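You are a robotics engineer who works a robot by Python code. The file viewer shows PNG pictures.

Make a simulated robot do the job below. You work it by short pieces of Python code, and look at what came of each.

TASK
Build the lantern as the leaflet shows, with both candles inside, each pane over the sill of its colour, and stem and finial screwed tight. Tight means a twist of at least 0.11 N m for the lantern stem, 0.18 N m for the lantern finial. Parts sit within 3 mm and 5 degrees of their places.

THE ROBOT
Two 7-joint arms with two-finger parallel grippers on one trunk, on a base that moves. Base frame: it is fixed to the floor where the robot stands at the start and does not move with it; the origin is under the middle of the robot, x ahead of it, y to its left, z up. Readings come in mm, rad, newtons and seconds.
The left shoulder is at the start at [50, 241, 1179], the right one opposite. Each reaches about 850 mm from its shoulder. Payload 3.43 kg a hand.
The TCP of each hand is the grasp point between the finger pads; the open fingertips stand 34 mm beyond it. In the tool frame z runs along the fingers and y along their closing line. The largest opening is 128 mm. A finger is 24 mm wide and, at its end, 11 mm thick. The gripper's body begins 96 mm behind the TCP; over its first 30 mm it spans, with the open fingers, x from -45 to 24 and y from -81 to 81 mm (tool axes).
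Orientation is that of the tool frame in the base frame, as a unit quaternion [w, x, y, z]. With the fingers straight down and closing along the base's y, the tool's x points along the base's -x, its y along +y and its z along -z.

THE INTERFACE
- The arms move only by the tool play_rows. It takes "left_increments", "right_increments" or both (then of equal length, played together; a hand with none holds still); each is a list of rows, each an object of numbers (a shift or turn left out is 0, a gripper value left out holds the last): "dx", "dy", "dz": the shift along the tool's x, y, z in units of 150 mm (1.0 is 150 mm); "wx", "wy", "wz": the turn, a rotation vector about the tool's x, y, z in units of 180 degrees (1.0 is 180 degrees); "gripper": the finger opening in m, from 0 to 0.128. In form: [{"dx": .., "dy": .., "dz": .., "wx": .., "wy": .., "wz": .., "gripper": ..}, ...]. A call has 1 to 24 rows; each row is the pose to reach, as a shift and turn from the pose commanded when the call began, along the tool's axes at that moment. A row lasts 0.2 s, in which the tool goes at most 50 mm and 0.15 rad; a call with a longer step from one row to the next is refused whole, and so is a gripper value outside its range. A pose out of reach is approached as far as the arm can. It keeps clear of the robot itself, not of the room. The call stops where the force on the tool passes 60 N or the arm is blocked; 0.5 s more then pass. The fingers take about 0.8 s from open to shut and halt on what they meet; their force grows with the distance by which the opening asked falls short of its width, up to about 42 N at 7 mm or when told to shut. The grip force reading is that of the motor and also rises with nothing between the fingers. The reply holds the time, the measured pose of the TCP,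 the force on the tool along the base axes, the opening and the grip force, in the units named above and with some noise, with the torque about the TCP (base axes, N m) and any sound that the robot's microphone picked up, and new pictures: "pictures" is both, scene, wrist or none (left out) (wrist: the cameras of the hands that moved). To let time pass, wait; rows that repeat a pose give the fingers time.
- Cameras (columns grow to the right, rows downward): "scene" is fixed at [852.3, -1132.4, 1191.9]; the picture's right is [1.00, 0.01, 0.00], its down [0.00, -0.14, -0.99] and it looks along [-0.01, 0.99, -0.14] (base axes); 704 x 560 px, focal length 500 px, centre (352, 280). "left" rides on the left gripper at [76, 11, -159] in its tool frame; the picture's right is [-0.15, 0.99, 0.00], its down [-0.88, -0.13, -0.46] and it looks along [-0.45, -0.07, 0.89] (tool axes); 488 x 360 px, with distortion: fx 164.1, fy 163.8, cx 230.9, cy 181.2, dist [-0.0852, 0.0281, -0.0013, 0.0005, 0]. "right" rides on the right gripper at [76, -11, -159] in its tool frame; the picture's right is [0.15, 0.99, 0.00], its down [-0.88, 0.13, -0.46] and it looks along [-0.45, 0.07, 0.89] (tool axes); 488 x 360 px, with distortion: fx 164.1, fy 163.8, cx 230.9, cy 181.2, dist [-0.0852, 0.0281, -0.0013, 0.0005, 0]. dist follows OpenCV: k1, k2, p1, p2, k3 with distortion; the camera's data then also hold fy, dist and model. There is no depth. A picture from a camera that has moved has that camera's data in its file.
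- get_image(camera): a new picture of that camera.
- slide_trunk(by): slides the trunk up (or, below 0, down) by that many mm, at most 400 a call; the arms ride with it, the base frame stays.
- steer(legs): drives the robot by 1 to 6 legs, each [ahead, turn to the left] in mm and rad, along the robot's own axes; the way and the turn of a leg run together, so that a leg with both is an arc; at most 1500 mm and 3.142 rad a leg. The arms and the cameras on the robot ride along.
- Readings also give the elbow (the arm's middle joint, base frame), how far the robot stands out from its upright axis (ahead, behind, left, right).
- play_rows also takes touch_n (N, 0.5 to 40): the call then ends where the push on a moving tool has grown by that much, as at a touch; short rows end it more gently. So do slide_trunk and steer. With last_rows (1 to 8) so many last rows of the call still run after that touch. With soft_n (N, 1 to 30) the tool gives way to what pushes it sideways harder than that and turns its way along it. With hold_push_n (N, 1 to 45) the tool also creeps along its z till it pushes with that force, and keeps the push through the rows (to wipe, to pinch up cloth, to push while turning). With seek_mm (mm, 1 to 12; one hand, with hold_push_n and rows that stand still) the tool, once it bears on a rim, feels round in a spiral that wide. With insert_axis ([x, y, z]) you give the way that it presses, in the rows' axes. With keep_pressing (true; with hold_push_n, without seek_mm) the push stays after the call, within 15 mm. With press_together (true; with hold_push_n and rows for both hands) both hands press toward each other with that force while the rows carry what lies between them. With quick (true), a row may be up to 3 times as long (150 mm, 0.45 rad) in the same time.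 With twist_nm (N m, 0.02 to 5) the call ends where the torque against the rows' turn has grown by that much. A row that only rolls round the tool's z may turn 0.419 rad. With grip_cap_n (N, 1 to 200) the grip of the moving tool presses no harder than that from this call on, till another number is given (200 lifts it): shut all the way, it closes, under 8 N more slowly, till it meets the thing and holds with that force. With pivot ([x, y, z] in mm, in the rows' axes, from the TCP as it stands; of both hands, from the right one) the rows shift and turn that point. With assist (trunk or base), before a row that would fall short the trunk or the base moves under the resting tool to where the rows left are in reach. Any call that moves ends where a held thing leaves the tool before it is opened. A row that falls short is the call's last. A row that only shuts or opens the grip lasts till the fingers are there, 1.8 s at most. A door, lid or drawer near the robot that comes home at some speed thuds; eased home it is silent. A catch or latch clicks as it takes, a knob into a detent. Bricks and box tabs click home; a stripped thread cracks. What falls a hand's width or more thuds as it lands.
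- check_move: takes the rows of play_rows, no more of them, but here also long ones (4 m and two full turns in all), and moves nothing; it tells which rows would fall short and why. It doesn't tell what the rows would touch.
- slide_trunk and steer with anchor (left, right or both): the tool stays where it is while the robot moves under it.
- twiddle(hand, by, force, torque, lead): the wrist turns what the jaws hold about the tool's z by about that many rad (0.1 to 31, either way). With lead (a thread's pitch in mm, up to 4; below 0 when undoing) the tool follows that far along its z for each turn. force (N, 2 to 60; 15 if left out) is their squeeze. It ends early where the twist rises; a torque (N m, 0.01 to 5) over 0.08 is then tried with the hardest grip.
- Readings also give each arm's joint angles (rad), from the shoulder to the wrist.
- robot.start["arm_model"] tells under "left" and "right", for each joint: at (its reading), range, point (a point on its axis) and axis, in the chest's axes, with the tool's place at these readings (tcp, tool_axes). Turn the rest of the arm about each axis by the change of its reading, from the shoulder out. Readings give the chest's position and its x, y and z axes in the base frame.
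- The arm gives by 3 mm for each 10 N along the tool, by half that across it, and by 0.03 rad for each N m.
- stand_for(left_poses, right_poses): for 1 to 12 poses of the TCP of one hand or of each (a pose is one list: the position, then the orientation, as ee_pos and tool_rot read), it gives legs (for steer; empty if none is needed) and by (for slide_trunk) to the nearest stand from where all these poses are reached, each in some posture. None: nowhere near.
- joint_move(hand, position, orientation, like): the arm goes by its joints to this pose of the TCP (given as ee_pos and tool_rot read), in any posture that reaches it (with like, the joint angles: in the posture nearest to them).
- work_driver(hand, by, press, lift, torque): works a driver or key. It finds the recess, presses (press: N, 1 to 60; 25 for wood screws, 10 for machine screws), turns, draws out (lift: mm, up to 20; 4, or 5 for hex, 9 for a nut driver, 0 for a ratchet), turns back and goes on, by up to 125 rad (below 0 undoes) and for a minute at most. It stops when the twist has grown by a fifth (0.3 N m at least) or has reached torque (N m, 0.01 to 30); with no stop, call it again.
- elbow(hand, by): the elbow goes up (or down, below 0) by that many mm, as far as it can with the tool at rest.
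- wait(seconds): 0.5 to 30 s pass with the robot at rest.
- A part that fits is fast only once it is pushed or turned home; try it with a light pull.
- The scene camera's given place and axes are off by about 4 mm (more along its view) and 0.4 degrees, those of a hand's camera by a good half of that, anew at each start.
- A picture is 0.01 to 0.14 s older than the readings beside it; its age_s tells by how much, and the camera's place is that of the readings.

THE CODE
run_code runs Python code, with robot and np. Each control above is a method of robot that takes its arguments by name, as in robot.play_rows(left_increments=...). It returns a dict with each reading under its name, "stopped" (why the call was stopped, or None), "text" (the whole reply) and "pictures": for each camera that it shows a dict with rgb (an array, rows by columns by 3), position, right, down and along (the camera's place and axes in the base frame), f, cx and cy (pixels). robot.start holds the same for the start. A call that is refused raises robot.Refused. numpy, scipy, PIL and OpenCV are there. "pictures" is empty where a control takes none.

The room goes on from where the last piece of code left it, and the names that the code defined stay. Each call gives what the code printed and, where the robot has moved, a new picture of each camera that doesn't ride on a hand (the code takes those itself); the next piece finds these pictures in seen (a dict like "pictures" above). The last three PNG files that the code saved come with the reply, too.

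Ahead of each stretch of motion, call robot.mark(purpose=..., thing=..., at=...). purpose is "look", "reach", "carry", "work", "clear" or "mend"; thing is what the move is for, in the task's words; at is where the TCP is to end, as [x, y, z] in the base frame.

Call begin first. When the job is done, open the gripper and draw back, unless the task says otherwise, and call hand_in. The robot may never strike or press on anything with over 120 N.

Request:
begin()

```text
The code runs in /workdir/runs/start0.
t: 0.0
left_ee_pos: [384.0, 217.3, 1109.0]
left_tool_rot: [0.0, 0.0, 1.0, 0.0]
left_wrist_force: [0.7, 0.3, 1.0]
left_ft_torque: [0.03, -0.02, -0.01]
left_grip_width: 128.1
left_gripper_force: 0.0
left_joint angles: [1.857, 0.88, -1.351, 1.957, -1.22, 1.899, -1.984]
left_elbow: [251.8, 468.0, 1241.9]
right_ee_pos: [288.9, -96.8, 1144.8]
right_tool_rot: [0.0, 0.0, 1.0, 0.0]
right_wrist_force: [0.5, 0.8, -0.2]
right_ft_torque: [-0.04, 0.0, -0.01]
right_grip_width: 128.0
right_gripper_force: 0.0
right_joint angles: [2.07, 0.562, -1.353, 2.073, 2.185, -1.761, 1.621]
right_elbow: [288.3, -386.0, 1312.4]
trunk travel left (down, up): [-350.0, 51.0]
robot x, y, heading: [1.6, -0.3, -0.0]
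stands out: [428.0, 280.0, 533.0, 452.0]
chest position: [0.4, -0.0, 1179.0]
chest axes: [[1.0, 0.0, 0.0], [0.0, 1.0, 0.0], [0.0, 0.0, 1.0]]
at 0 s; pictures: scene
```

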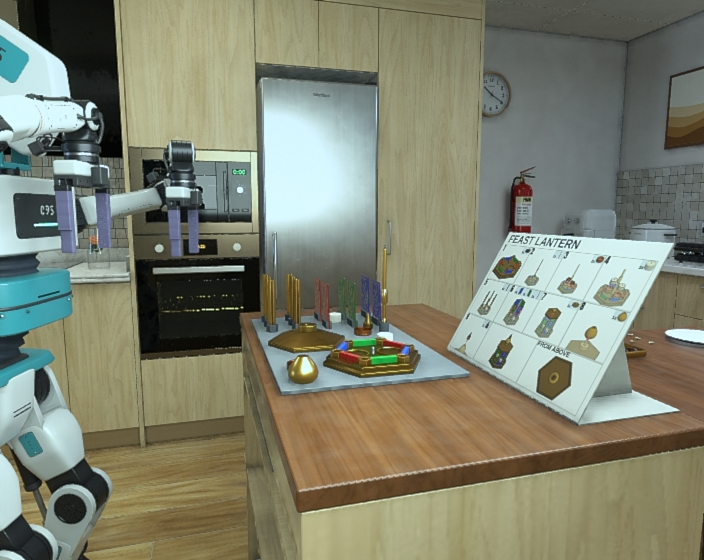

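```python
from PIL import Image
import cv2, json
print(robot.start.keys())
print(robot.start['arm_model'])
def save(p,name,scale=1,box=None):
    im=Image.fromarray(p['rgb'] if isinstance(p,dict) else p)
    if box: im=im.crop(box)
    if scale!=1: im=im.resize((int(im.width*scale),int(im.height*scale)),Image.LANCZOS)
    im.save(name)
r=robot.get_image(camera='scene'); print(r['text']); S0=r['pictures']['scene']
print({k:v for k,v in S0.items() if k!='rgb'})
rl=robot.get_image(camera='left'); L0=rl['pictures']['left']
rr=robot.get_image(camera='right'); R0=rr['pictures']['right']
print({k:v for k,v in L0.items() if k!='rgb'})
save(S0,'s_parts.png',5,(240,230,480,410))
save(S0,'s_leaf.png',4,(440,220,690,440))
save(np.hstack([L0['rgb'],R0['rgb']]),'hands.png',1.6)
```

```text
dict_keys(['stopped', 'text', 't', 'left_ee_pos', 'left_tool_rot', 'left_wrist_force', 'left_ft_torque', 'left_grip_width', 'left_gripper_force', 'left_joint angles', 'left_elbow', 'right_ee_pos', 'right_tool_rot', 'right_wrist_force', 'right_ft_torque', 'right_grip_width', 'right_gripper_force', 'right_joint angles', 'right_elbow', 'trunk travel left (down, up)', 'robot x, y, heading', 'stands out', 'chest position', 'chest axes', 'pictures', 'arm_model'])
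{'left': {'at': [1.85738, 0.87982, -1.35054, 1.95704, -1.21999, 1.89874, -1.98461], 'range': [[-1.15192, 2.96706], [-0.40143, 2.56563], [-2.56563, 2.56563], [0.03491, 2.51327], [-2.86234, 2.86234], [-2.00713, 2.00713], [-3.00197, 3.00197]], 'point': [[50.0, 176.7, 0.0], [50.0, 241.1, 0.0], [106.8, 312.8, 16.8], [252.7, 467.6, 64.3], [305.5, 394.0, 101.8], [383.2, 217.3, 167.8], [383.2, 217.2, 112.8]], 'axis': [[0.0, -1.0, 0.0], [-0.2827, 0.0, 0.9592], [-0.6113, -0.7706, -0.1802], [0.4374, -0.1393, -0.8884], [-0.3806, 0.8664, -0.3232], [0.9154, 0.4025, 0.0008], [-0.0012, 0.0008, 1.0]], 'slides': [False, False, False, False, False, False, False], 'tcp': [383.4, 217.1, -68.2], 'tool_axes': [[-1.0, -0.0004, -0.0012], [-0.0004, 1.0, -0.0008], [0.0012, -0.0008, -1.0]]}, 'right': {'at': [2.06979, 0.56235, -1.35211, 2.07432, 2.18602, -1.76156, 1.62071], 'range': [[-1.15192, 2.96706], [-0.40143, 2.56563], [-2.56563, 2.56563], [0.03491, 2.51327], [-2.86234, 2.86234], [-2.00713, 2.00713], [-3.00197, 3.00197]], 'point': [[50.0, -176.8, 0.0], [50.0, -241.2, 0.0], [119.1, -290.7, 37.6], [287.4, -389.9, 134.3], [299.1, -297.1, 163.8], [289.1, -97.1, 202.5], [289.1, -97.1, 147.5]], 'axis': [[0.0, -1.0, 0.0], [0.4785, 0.0, -0.8781], [0.7429, -0.5332, 0.4048], [-0.5686, -0.1835, 0.8018], [-0.049, 0.9806, 0.1897], [0.9988, 0.0499, 0.0], [0.0, 0.0, -1.0]], 'slides': [False, False, False, False, False, False, False], 'tcp': [289.1, -97.1, -33.5], 'tool_axes': [[-1.0, 0.0, 0.0], [0.0, 1.0, 0.0], [0.0, 0.0, -1.0]]}}
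taken
{'position': array([  852.3, -1132.4,  1191.9]), 'right': array([0.9999, 0.0111, 0.    ]), 'down': array([ 0.0015, -0.1384, -0.9904]), 'along': array([-0.011 ,  0.9903, -0.1384]), 'f': 499.6, 'cx': 352.0, 'cy': 280.0, 'age_s': 0.026}
{'position': array([ 307. ,  228.1, 1270.1]), 'right': array([ 0.1464,  0.9892, -0.0022]), 'down': array([ 0.8802, -0.1292,  0.4566]), 'along': array([ 0.4514, -0.0688, -0.8896]), 'f': 164.1, 'cx': 230.9, 'cy': 181.2, 'fy': 163.8, 'dist': array([-0.0852,  0.0281, -0.0013,  0.0005,  0.    ]), 'model': 'radial', 'age_s': 0.022}
at 0 s; pictures: s_parts.png, s_leaf.png, hands.png
```

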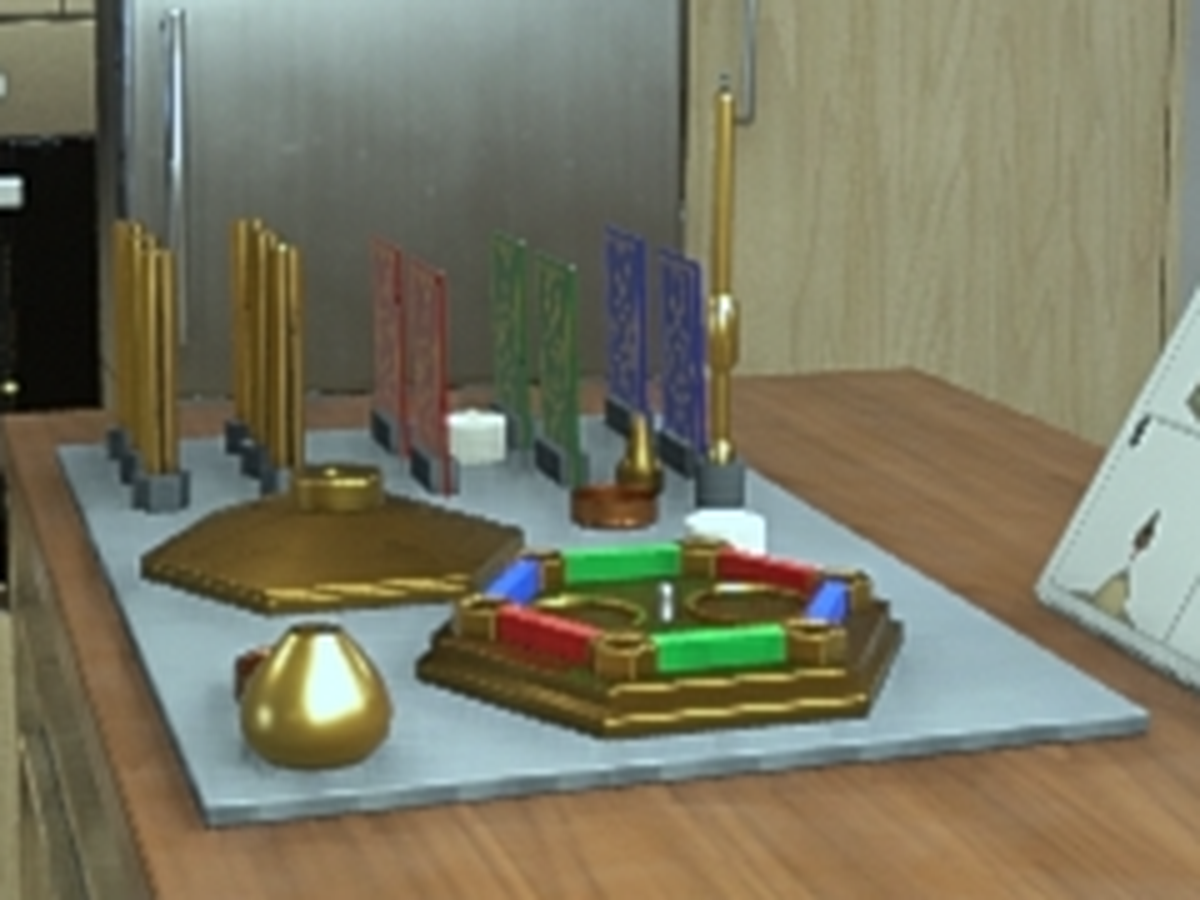

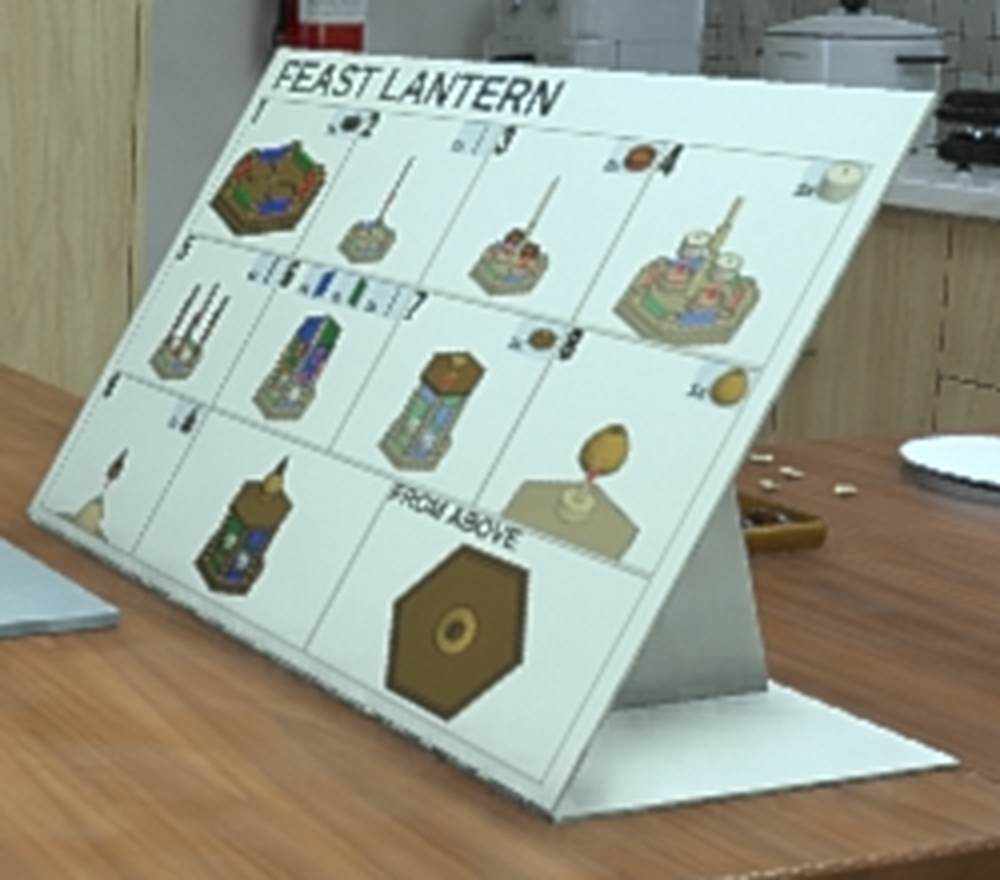

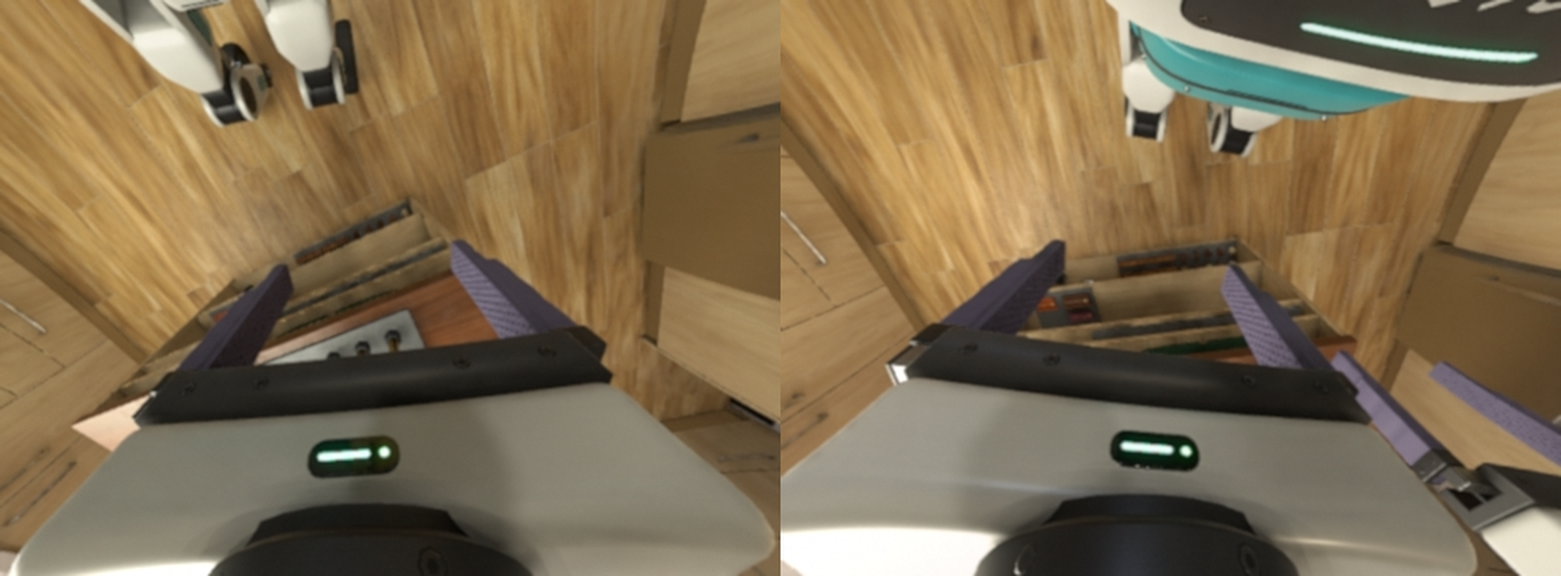

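```python
def avg(cam,n=8):
    ps=[robot.get_image(camera=cam)['pictures'][cam] for _ in range(n)]
    p=dict(ps[-1]); p['rgbf']=np.mean([q['rgb'].astype(float) for q in ps],0); p['rgb']=p['rgbf'].round().astype(np.uint8)
    return p
S0=avg('scene',16)
src=np.float32([[440+278/4,220+47/4],[440+936/4,220+92/4],[440+556/4,220+818/4],[440+28/4,220+515/4]])-0.5
W,H=1600,1150
M=cv2.getPerspectiveTransform(src,np.float32([[0,0],[W,0],[W,H],[0,H]]))
lf=cv2.warpPerspective(S0['rgb'],M,(W,H),flags=cv2.INTER_LANCZOS4)
save(lf,'leaf_rect.png')
save(S0,'s_parts.png',6,(245,235,480,405))
print(robot.wait.__doc__)
```

```text
None
at 0 s; pictures: leaf_rect.png, s_parts.png
```

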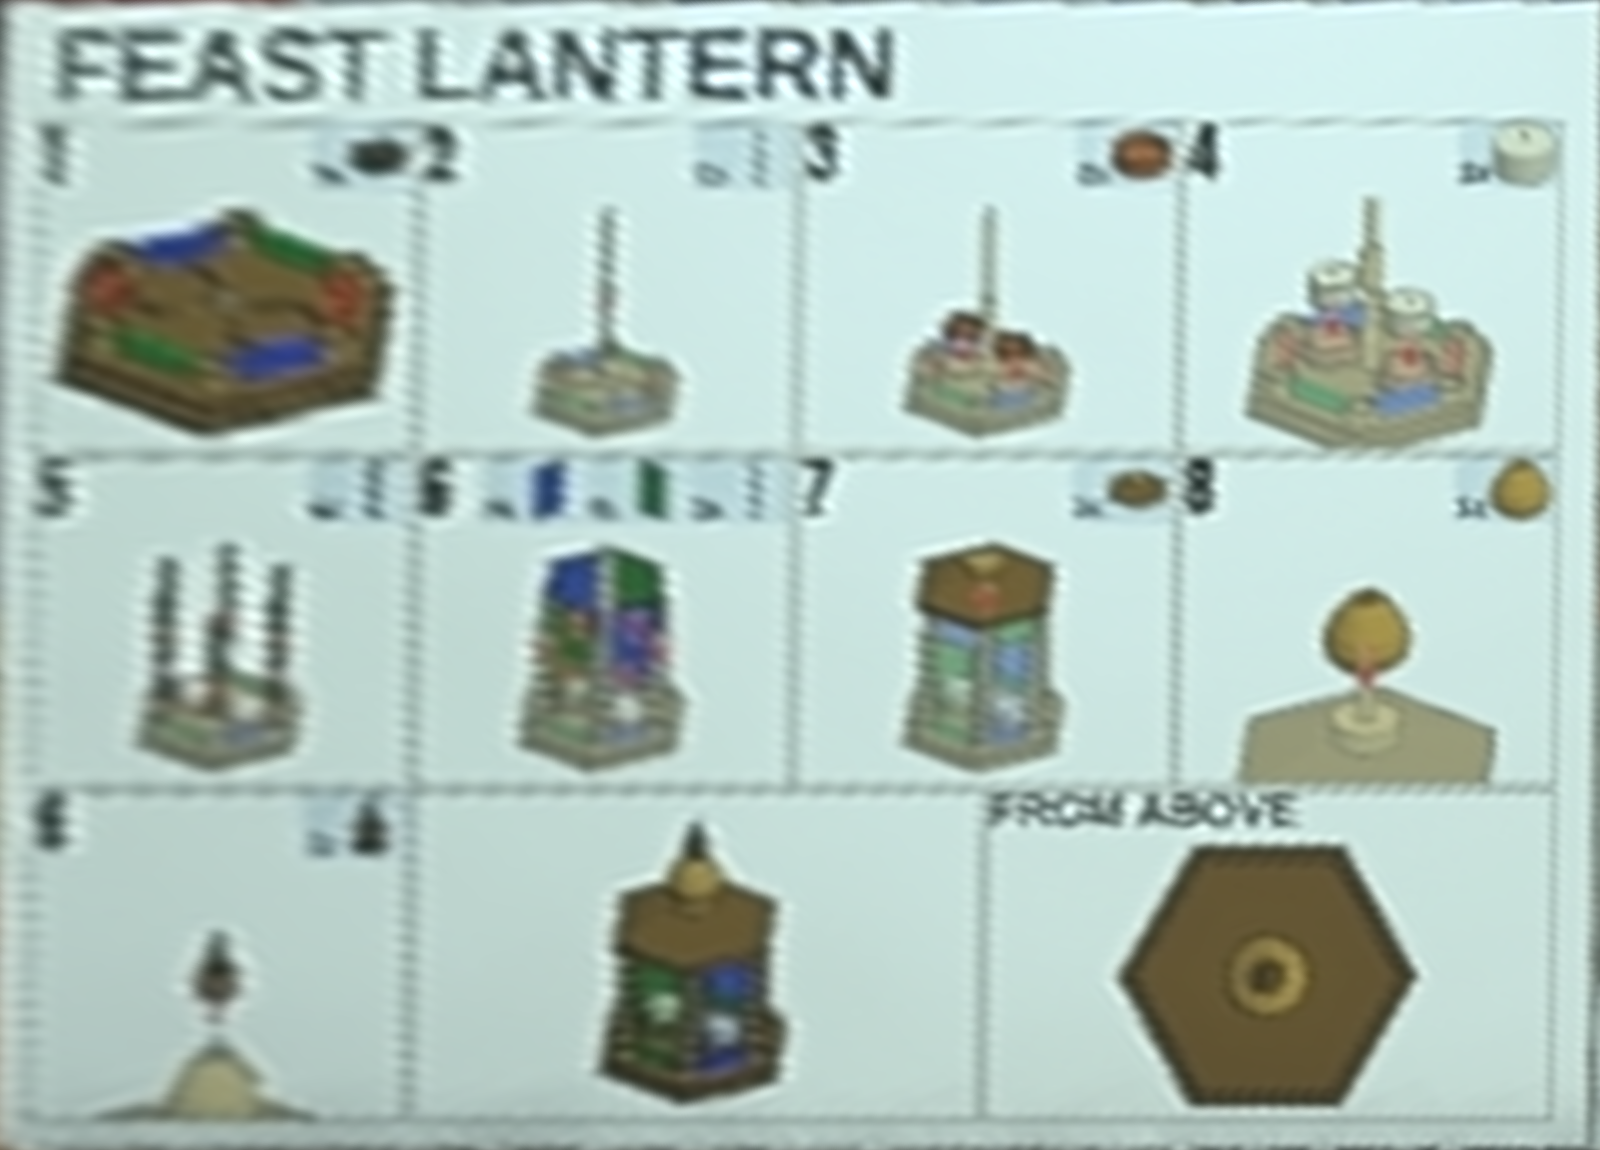

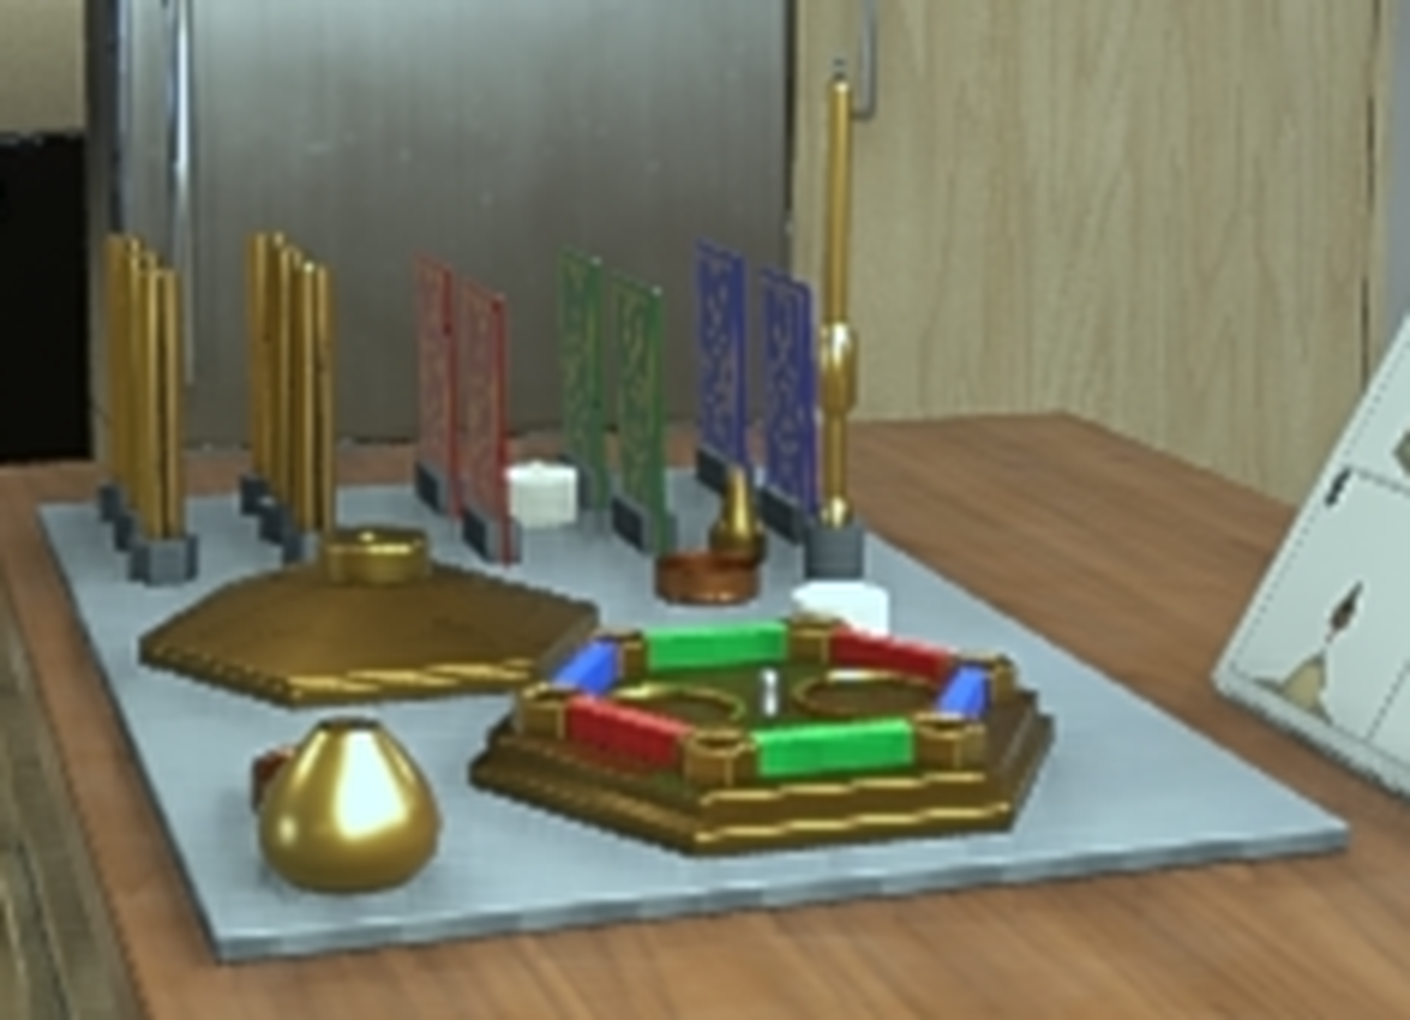

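```python
from scipy.spatial.transform import Rotation as Rot
from scipy.optimize import least_squares
np.set_printoptions(precision=2,suppress=True,linewidth=160)
def KD(p):
    K=np.array([[p['f'],0,p['cx']],[0,p.get('fy',p['f']),p['cy']],[0,0,1.]])
    return K,np.array(p.get('dist',np.zeros(5)),float)
def camR(p): return np.array([p['right'],p['down'],p['along']],float).T
def ray(p,u,v):
    K,D=KD(p)
    x=cv2.undistortPointsIter(np.array([[[u,v]]],float),K,D,None,None,(3,100,1e-9))[0,0]
    d=camR(p)@np.array([x[0],x[1],1]); return np.array(p['position'],float),d/np.linalg.norm(d)
def onz(p,u,v,z):
    o,d=ray(p,u,v); return o+d*(z-o[2])/d[2]
def proj(p,P):
    K,D=KD(p); P=np.atleast_2d(np.array(P,float))
    c=(P-p['position'])@camR(p)
    x=c[:,0]/c[:,2]; y=c[:,1]/c[:,2]; r2=x*x+y*y
    k=1+D[0]*r2+D[1]*r2*r2+D[4]*r2**3
    xd=x*k+2*D[2]*x*y+D[3]*(r2+2*x*x); yd=y*k+D[2]*(r2+2*y*y)+2*D[3]*x*y
    return np.stack([K[0,0]*xd+K[0,2],K[1,1]*yd+K[1,2]],1)
def tri(obs):
    A=np.zeros((3,3));b=np.zeros(3)
    for p,u,v in obs:
        o,d=ray(p,u,v); Q=np.eye(3)-np.outer(d,d); A+=Q;b+=Q@o
    X=np.linalg.solve(A,b)
    return X,[proj(p,X)[0]-[u,v] for p,u,v in obs]
L0=avg('left',8); R0=avg('right',8)
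save(L0,'l.png',6,(130,120,330,240))
save(L0,'l2.png',6,(20,200,160,300))
save(S0,'s.png',2)
```

```text
at 0 s; pictures: l.png, l2.png, s.png
```

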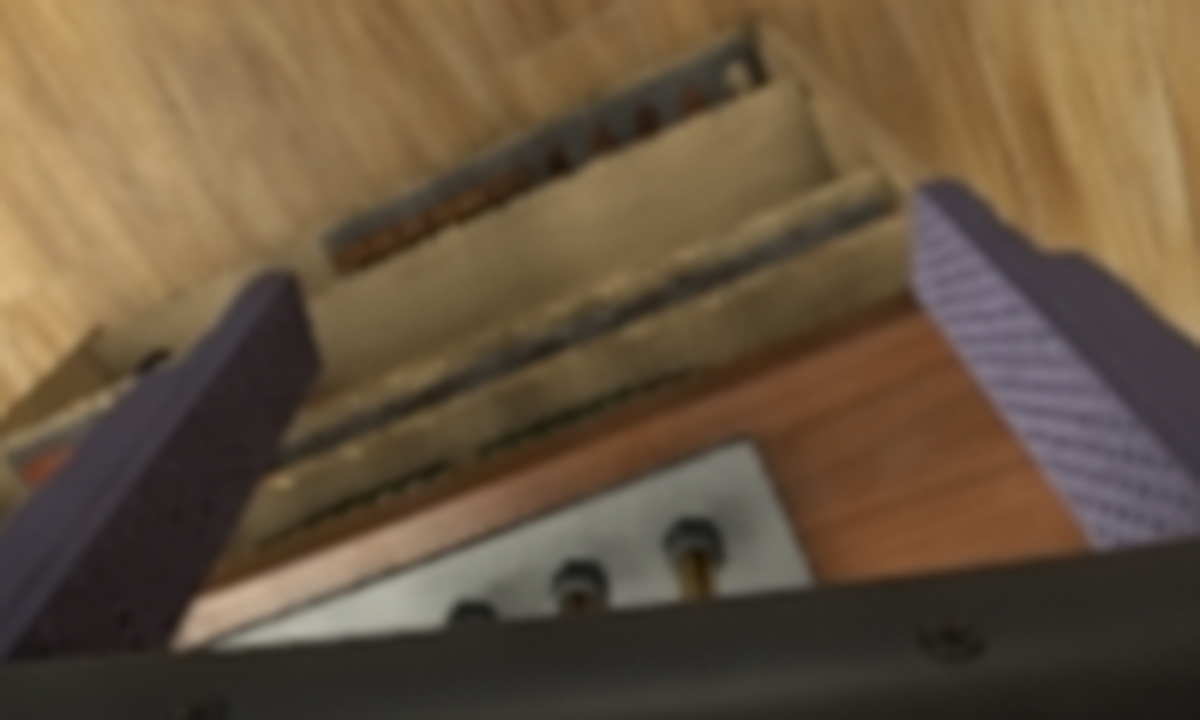

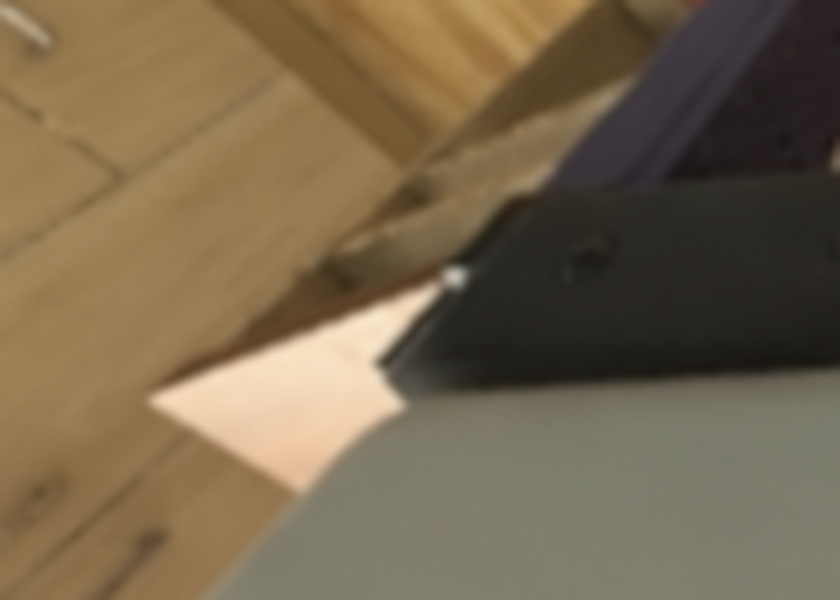

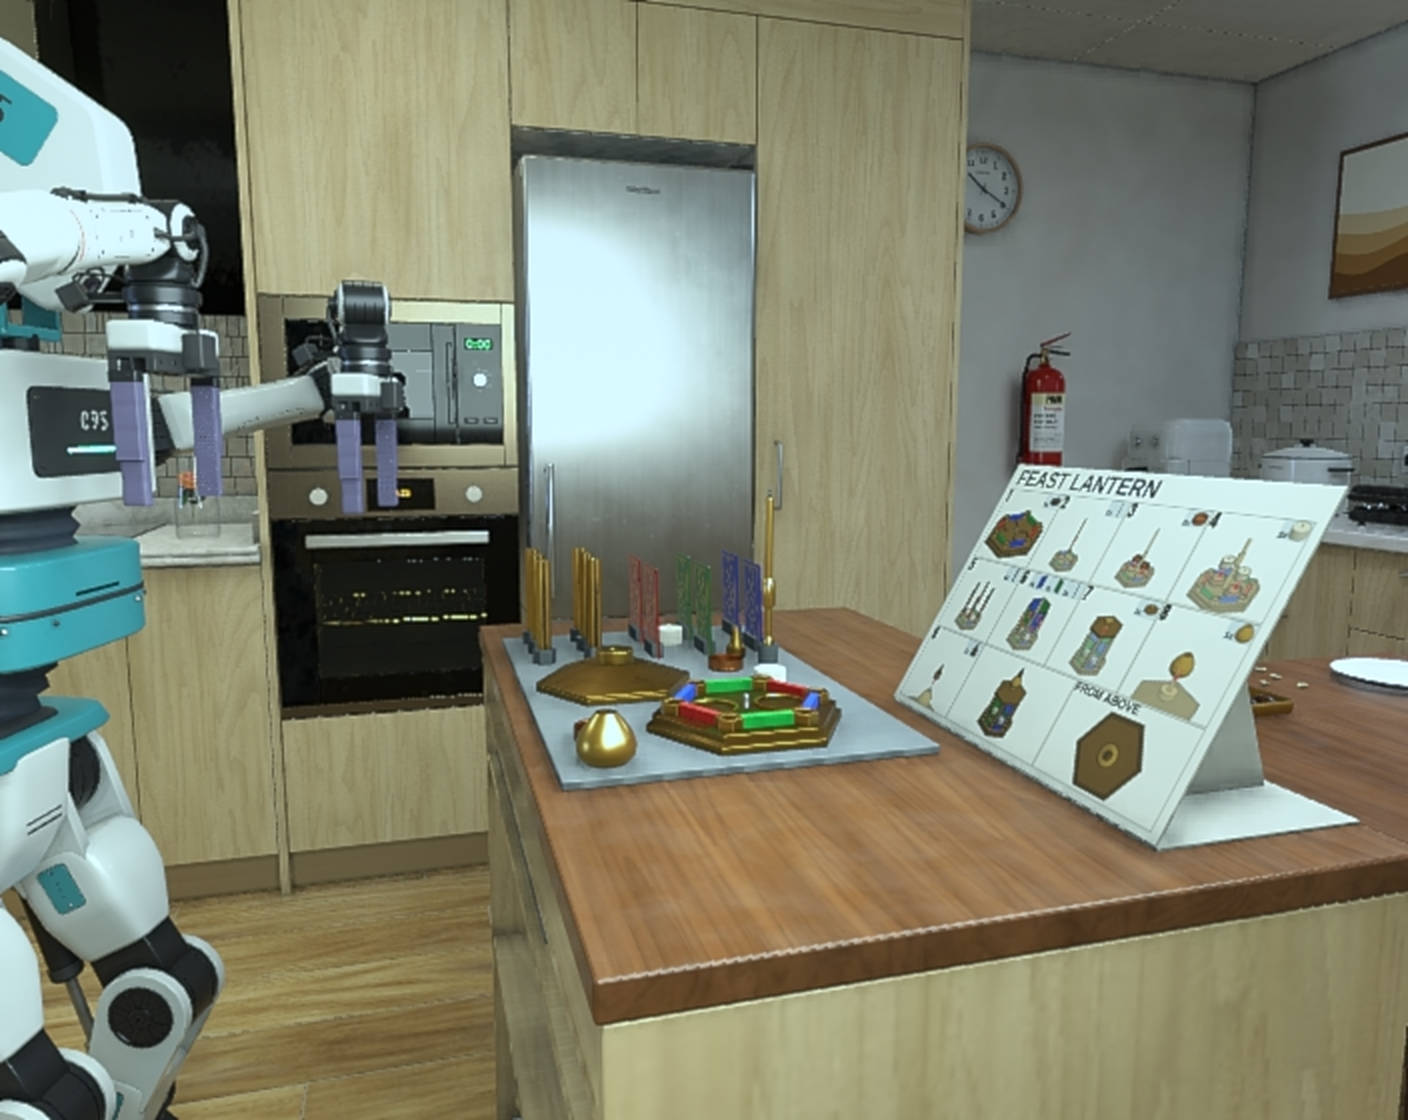

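```python
def sp(X,Y): return (245+X/6,235+Y/6)
print(tri([(S0,*sp(38,506)),(L0,130+752/6,120+440/6)]))
print(tri([(S0,596/2,980/2),(L0,20+148/6,200+401/6)]))
for z in (900,910,920,930):
    print(z,[onz(S0,*sp(*q),z) for q in [(38,506),(220,945),(1350,828)]],onz(S0,298,490,z-5),onz(S0,240,313.5,z-5))
```

```text
(array([549.95, 259.3 , 883.8 ]), [array([ 0.03, -0.02]), array([-0.02, -0.03])])
(array([ 784.91, -606.73,  878.36]), [array([-0.45,  0.27]), array([0.07, 0.11])])
900 [array([565.82, 185.85, 900.  ]), array([ 730.  , -359.02,  900.  ]), array([1056.19, -257.72,  900.  ])] [ 788.9  -634.13  895.  ] [511.55 286.12 895.  ]
910 [array([575.63, 140.69, 910.  ]), array([ 734.19, -385.51,  910.  ]), array([1049.2 , -287.68,  910.  ])] [ 791.04 -650.91  905.  ] [523.03 238.34 905.  ]
920 [array([585.45,  95.53, 920.  ]), array([ 738.38, -412.01,  920.  ]), array([1042.22, -317.65,  920.  ])] [ 793.17 -667.69  915.  ] [534.51 190.56 915.  ]
930 [array([595.26,  50.37, 930.  ]), array([ 742.57, -438.5 ,  930.  ]), array([1035.23, -347.61,  930.  ])] [ 795.31 -684.48  925.  ] [545.98 142.78 925.  ]
at 0 s; pictures: none, as the robot has not moved
```

```python
ZM=884
pts={'mat_fl':(38,506),'mat_nl':(220,945),'mat_nr':(1350,828),
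'post1':(163,578),'post2':(143,545),'post3':(125,516),'post4':(310,565),'post6':(265,510),
'red1':(490,555),'red2':(438,510),'gr1':(640,545),'gr2':(583,500),'bl1':(788,535),'bl2':(720,490),
'candle1':(541,520),'candle2':(840,635),'cup1':(707,593),'finial':(738,560),'stem':(835,575),'dome':(350,865),'cup2':(310,805),
'base_c1':(470,785),'base_c2':(698,853),'base_c3':(1012,832),'base_c4':(1056,740),'roof_c1':(140,660),'roof_c2':(292,705)}
for k,q in pts.items(): print(k,onz(S0,*sp(*q),ZM))
def height(p,u,v,xy):
    o,d=ray(p,u,v); t=np.dot(np.array(xy[:2])-o[:2],d[:2])/np.dot(d[:2],d[:2]); return o+t*d
print('post top',height(S0,*sp(163,268),onz(S0,*sp(163,578),ZM)))
print('pane top',height(S0,*sp(480,288),onz(S0,*sp(490,555),ZM)))
st=onz(S0,*sp(835,575),ZM)
for Y in (60,82,325,412,527): print('stem',Y,height(S0,*sp(838,Y),st))
print('leaflet',onz(S0,447,348.7,879),onz(S0,579,424.5,879))
a=onz(S0,298,490,879);b=onz(S0,240,313.5,879);print(a,b,np.degrees(np.arctan2(*(a-b)[:2])))
```

```text
mat_fl [550.12 258.11 884.  ]
mat_nl [ 723.3  -316.62  884.  ]
mat_nr [1067.36 -209.78  884.  ]
post1 [633.55 116.71 884.  ]
post2 [614.17 178.06 884.  ]
post3 [595.34 237.   884.  ]
post4 [693.57 140.95 884.  ]
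post6 [659.05 250.6  884.  ]
red1 [770.8  160.53 884.  ]
red2 [740.67 251.5  884.  ]
gr1 [836.82 180.53 884.  ]
gr2 [808.4  274.26 884.  ]
bl1 [903.85 201.11 884.  ]
bl2 [874.37 297.69 884.  ]
candle1 [790.21 230.7  884.  ]
candle2 [917.96  25.73 884.  ]
cup1 [865.92  93.11 884.  ]
finial [880.13 152.32 884.  ]
stem [921.21 125.27 884.  ]
dome [ 752.94 -248.42  884.  ]
cup2 [ 733.62 -190.25  884.  ]
base_c1 [ 784.33 -168.56  884.  ]
base_c2 [ 859.71 -236.12  884.  ]
base_c3 [ 959.37 -214.9   884.  ]
base_c4 [ 985.79 -115.32  884.  ]
roof_c1 [646.94 -14.38 884.  ]
roof_c2 [713.12 -74.95 884.  ]
post top [ 636.44  117.21 1017.8 ]
pane top [ 767.29  160.3  1003.2 ]
stem 60 [ 920.51  125.3  1105.16]
stem 82 [ 920.59  125.3  1095.93]
stem 325 [921.52 125.25 992.69]
stem 412 [921.86 125.23 955.16]
stem 527 [922.31 125.21 905.08]
leaflet [1056.66  -23.22  879.  ] [1179.12 -428.82  879.  ]
[ 785.49 -607.28  879.  ] [493.19 362.56 879.  ] 163.2278781434409
at 0 s; pictures: none, as the robot has not moved
```

```python
TH=np.radians(16.8); eu=np.array([np.cos(TH),np.sin(TH),0]); ev=np.array([-np.sin(TH),np.cos(TH),0]); ez=np.array([0,0,1.])
def T(P): P=np.array(P,float); return np.array([P@eu,P@ev,P[...,2]]).T
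def W(u,v,z): return u*eu+v*ev+z*ez
def ortho(p,u0,u1,v0,v1,z,s=1.0):
    # top view: picture up = +u, picture left = +v
    us=np.arange(u1,u0,-1/s)-0.5/s; vs=np.arange(v1,v0,-1/s)-0.5/s
    V,U=np.meshgrid(vs,us)
    P=U[...,None]*eu+V[...,None]*ev+z*ez
    q=proj(p,P.reshape(-1,3)).reshape(*U.shape,2).astype(np.float32)
    c=(P-p['position'])@camR(p); bad=(c[...,2]<=0)|(np.hypot(c[...,0],c[...,1])>2.2*c[...,2])
    q[bad]=-10
    return cv2.remap(p['rgb'],q[...,0],q[...,1],cv2.INTER_CUBIC)
a=ortho(R0,-700,900,-1500,900,0,0.4); b=ortho(L0,-700,900,-1500,900,0,0.4)
for im in (a,b):
    for u in range(-600,900,200): cv2.line(im,(0,int((900-u)*.4)),(im.shape[1],int((900-u)*.4)),(0,0,255) if u==0 else (255,255,255),1)
    for v in range(-1400,900,200): cv2.line(im,(int((900-v)*.4),0),(int((900-v)*.4),im.shape[0]),(0,0,255) if v==0 else (255,255,255),1)
save(np.vstack([a,b]),'floor.png')
for y in (80,120,160):
    o,d=ray(S0,112,485); print('left knee',o+d*(y-o[1])/d[1]); o,d=ray(S0,98,510); print('right knee',o+d*(-y-o[1])/d[1])
print('cabinet far foot',T(onz(S0,247,470,0)),T(onz(S0,247,445,100)))
q0=[0,0,1,0]
def quat(R): x=Rot.from_matrix(R).as_quat(); return [x[3],x[0],x[1],x[2]]
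def Rq(q): return Rot.from_quat([q[1],q[2],q[3],q[0]]).as_matrix()
def Rdown(yaw_deg):
    # yaw 0: camera on the robot's side, closing along the table's edge
    return Rot.from_euler('z',TH+np.radians(yaw_deg)).as_matrix()@Rq(q0)
LP=[list(W(*p))+quat(Rdown(0)) for p in [(918,-146,1200),(923,27,1020),(640,55,1020),(880,-430,1020),(806,-392,1250)]]
RP=[list(W(*p))+quat(Rdown(0)) for p in [(650,-455,920),(806,-392,1200)]]
print(robot.stand_for(left_poses=LP,right_poses=RP))
```

```text
left knee [211.31  80.   480.29]
right knee [259.6  -80.   512.71]
left knee [190.17 120.   456.81]
right knee [ 282.13 -120.    538.53]
left knee [169.02 160.   433.33]
right knee [ 304.65 -160.    564.34]
cabinet far foot [625.57 889.22   0.  ] [631.96 935.09 100.  ]
{'stopped': None, 'text': 'legs: None\nby: None', 'legs': None, 'by': None, 'pictures': {}}
at 0 s; pictures: scene, floor.png
```

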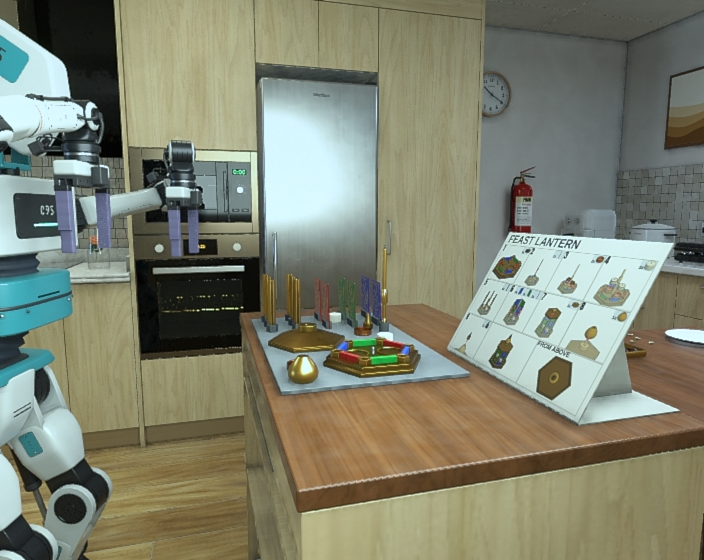

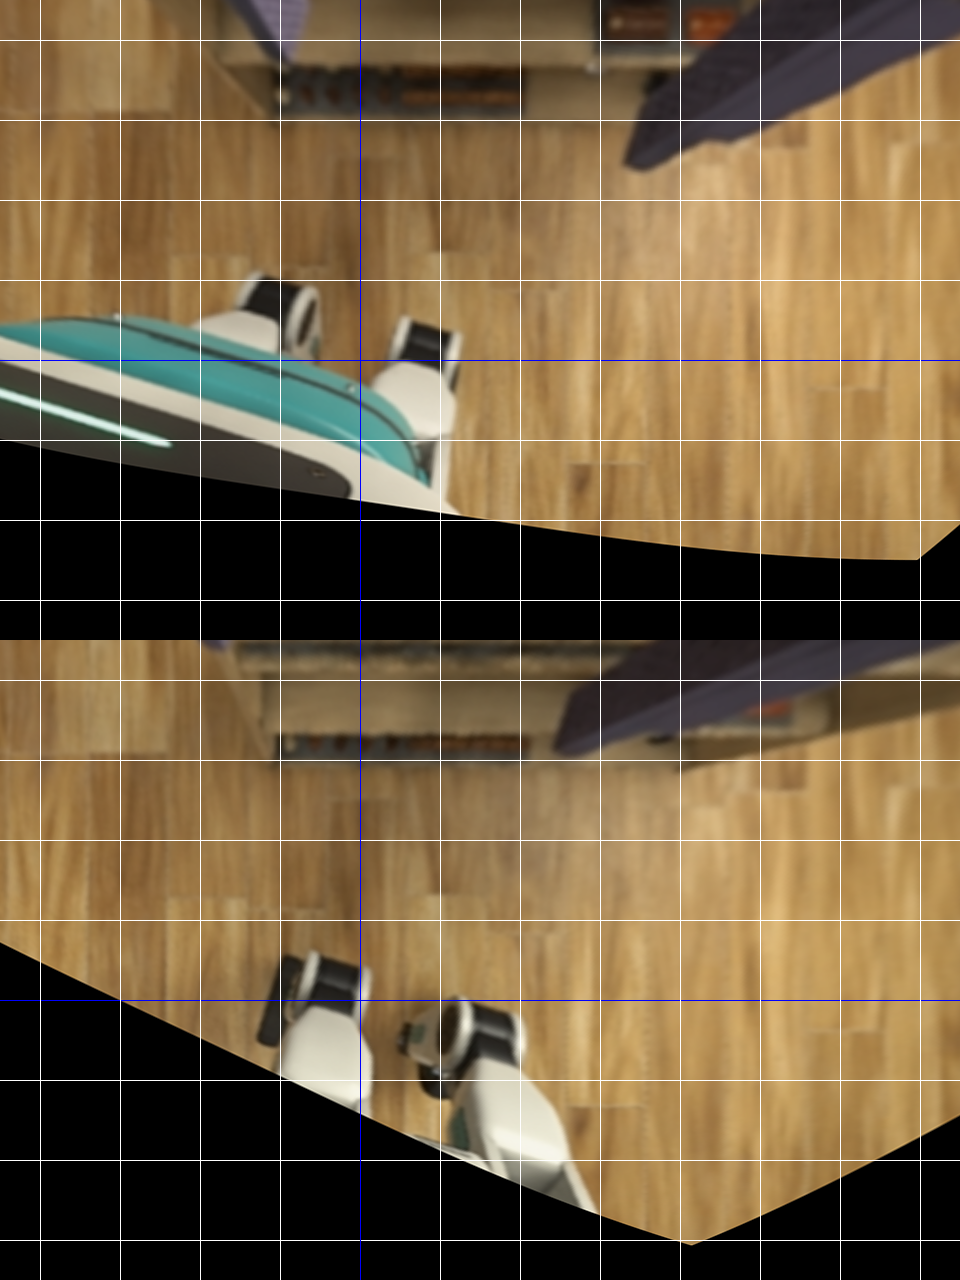

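```python
AM=robot.start['arm_model']
def fk_chest(h,q,full=False):
    m=AM[h]; R=np.eye(3); t=np.zeros(3); pts=[]
    for i in range(7):
        a=np.array(m['axis'][i]); a=a/np.linalg.norm(a); p=np.array(m['point'][i])
        pts.append(R@p+t)
        Ri=Rot.from_rotvec(a*(q[i]-m['at'][i])).as_matrix(); ti=p-Ri@p
        t=R@ti+t; R=R@Ri
    P=R@np.array(m['tcp'])+t; A=R@np.array(m['tool_axes']).T
    return (P,A,pts) if full else (P,A)
for h in ('left','right'):
    P,A,p=fk_chest(h,AM[h]['at'],True); print(h,np.linalg.norm(p[3]-p[1]),np.linalg.norm(p[5]-p[3]),np.linalg.norm(P-p[5]))
    q=np.array(AM[h]['at']); 
    for e in (0.035,0.2,0.4,0.6,0.8):
        q[3]=e; P,A,p=fk_chest(h,q,True); print(e,np.linalg.norm(p[5]-p[1]))
for name,l,r in [('a',LP[1:4],None),('b',LP[:1]+LP[3:],None),('c',LP,None),('d',LP[1:4],RP[:1])]:
    kw=dict(left_poses=l); 
    if r: kw['right_poses']=r
    print(name,robot.stand_for(**kw)['text'])
```

```text
left 310.68316658615413 300.6536046682295 236.00016949146456
0.035 610.6331252438523
0.2 610.9728753811836
0.4 605.816169009144
0.6 594.6080417201631
0.8 577.4605797262196
right 310.65566146458684 300.64259511918794 236.0
0.035 610.5915520021828
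0.2 610.9366089428273
0.4 605.7866573826645
0.6 594.5855742526254
0.8 577.445375002232
a legs: [[0.0, -0.244], [309.2, 0.0], [0.0, -0.803]]
by: 0.0
b legs: [[0.0, -0.244], [309.2, 0.0], [0.0, -0.803]]
by: 0.0
c legs: [[0.0, -0.244], [309.2, 0.0], [0.0, -0.803]]
by: 0.0
d legs: [[0.0, -0.675], [480.2, 0.0], [0.0, 0.675]]
by: 0.0
at 0 s; pictures: scene
```

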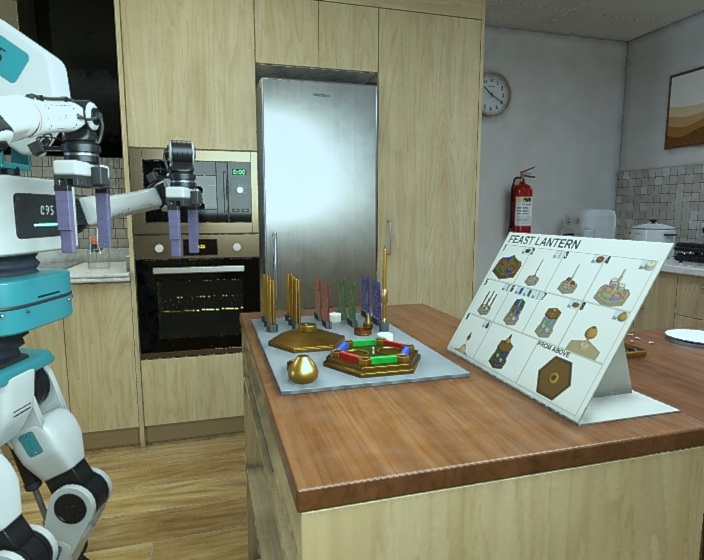

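```python
def arc(x,y,h,L,a):
    if abs(a)<1e-6: return x+L*np.cos(h),y+L*np.sin(h),h
    R=L/a; return x+R*(np.sin(h+a)-np.sin(h)),y-R*(np.cos(h+a)-np.cos(h)),h+a
tg=W(312,-410,0); hd=TH+np.radians(-10)
def res(p):
    s=arc(1.6,-0.3,0,p[0],p[1]); e=arc(*s,p[2],hd-p[1]); return [e[0]-tg[0],e[1]-tg[1],(p[2]-1.3*p[0])]
s=least_squares(res,[250,-1.3,300]).x; legs=[[float(s[0]),float(s[1])],[float(s[2]),float(hd-s[1])]]; print(legs,tg)
def show(r,hands=('left',)):
    o=f"t={r['t']} stopped={r['stopped']}"
    for h in hands:
        if h+'_ee_pos' in r: o+=f"\n {h} T={T(r[h+'_ee_pos'])} F={r.get(h+'_wrist_force')} M={r.get(h+'_ft_torque')} w={r.get(h+'_grip_width')} gf={r.get(h+'_gripper_force')} q={r.get(h+'_joint angles')}"
    print(o)
robot.mark(purpose='reach',thing='lantern stem',at=[float(x) for x in tg+Rot.from_euler('z',hd).apply([384,217,1154])])
r=robot.slide_trunk(by=45); print(r['text'])
r=robot.steer(legs=legs); print(r['text'])
last=r
L1=avg('left',6); R1=avg('right',6)
save(L1,'l.png',3); save(R1,'r.png',3)
```

```text
[[242.57189755973454, -1.3235650480593977], [315.34346682765494, 1.442247437195012]] [ 417.19 -302.32    0.  ]
t: 1.2
left_ee_pos: [382.8, 216.3, 1155.7]
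left_tool_rot: [0.0, 0.0, 1.0, 0.0]
left_wrist_force: [0.2, 0.5, 0.5]
left_ft_torque: [-0.01, -0.01, 0.0]
left_grip_width: 128.1
left_gripper_force: 0.2
left_joint angles: [1.854, 0.881, -1.347, 1.958, -1.222, 1.901, -1.984]
left_elbow: [254.8, 467.4, 1286.9]
right_ee_pos: [290.2, -97.6, 1190.0]
right_tool_rot: [-0.001, 0.0, 1.0, 0.0]
right_wrist_force: [0.5, 0.0, -0.5]
right_ft_torque: [-0.01, 0.01, 0.05]
right_grip_width: 128.0
right_gripper_force: 0.0
right_joint angles: [2.065, 0.564, -1.349, 2.075, 2.183, -1.763, 1.621]
right_elbow: [289.8, -392.6, 1359.0]
trunk travel left (down, up): [-395.0, 6.0]
robot x, y, heading: [1.6, -0.3, -0.0]
stands out: [429.0, 280.0, 533.0, 453.0]
chest position: [-0.2, 0.5, 1223.0]
chest axes: [[1.0, 0.0, -0.0002], [0.0, 1.0, 0.0], [0.0002, 0.0, 1.0]]
t: 12.3
left_ee_pos: [772.2, -57.6, 1155.6]
left_tool_rot: [0.002, -0.026, 1.0, 0.0]
left_wrist_force: [0.4, -0.3, 0.3]
left_ft_torque: [0.05, 0.01, 0.01]
left_grip_width: 128.1
left_gripper_force: 0.2
left_joint angles: [1.852, 0.88, -1.344, 1.957, -1.222, 1.902, -1.984]
left_elbow: [632.9, 185.6, 1288.7]
right_ee_pos: [694.1, -379.0, 1191.1]
right_tool_rot: [0.0, -0.027, 1.0, 0.0]
right_wrist_force: [0.3, -0.5, 0.0]
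right_ft_torque: [-0.01, 0.0, 0.0]
right_grip_width: 128.0
right_gripper_force: 0.1
right_joint angles: [2.066, 0.562, -1.349, 2.075, 2.185, -1.765, 1.623]
right_elbow: [708.5, -668.6, 1357.4]
trunk travel left (down, up): [-395.0, 6.0]
robot x, y, heading: [399.6, -292.9, 0.056]
stands out: [428.0, 280.0, 533.0, 453.0]
chest position: [401.5, -296.8, 1223.6]
chest axes: [[0.9986, 0.0526, 0.0], [-0.0526, 0.9986, 0.0], [0.0, 0.0, 1.0]]
stops so far: 1
stopped in leg 2: the robot was blocked (the scanner: something stands in the base's way); the commanded pose is now the measured one
at 12 s; pictures: scene, l.png, r.png
```

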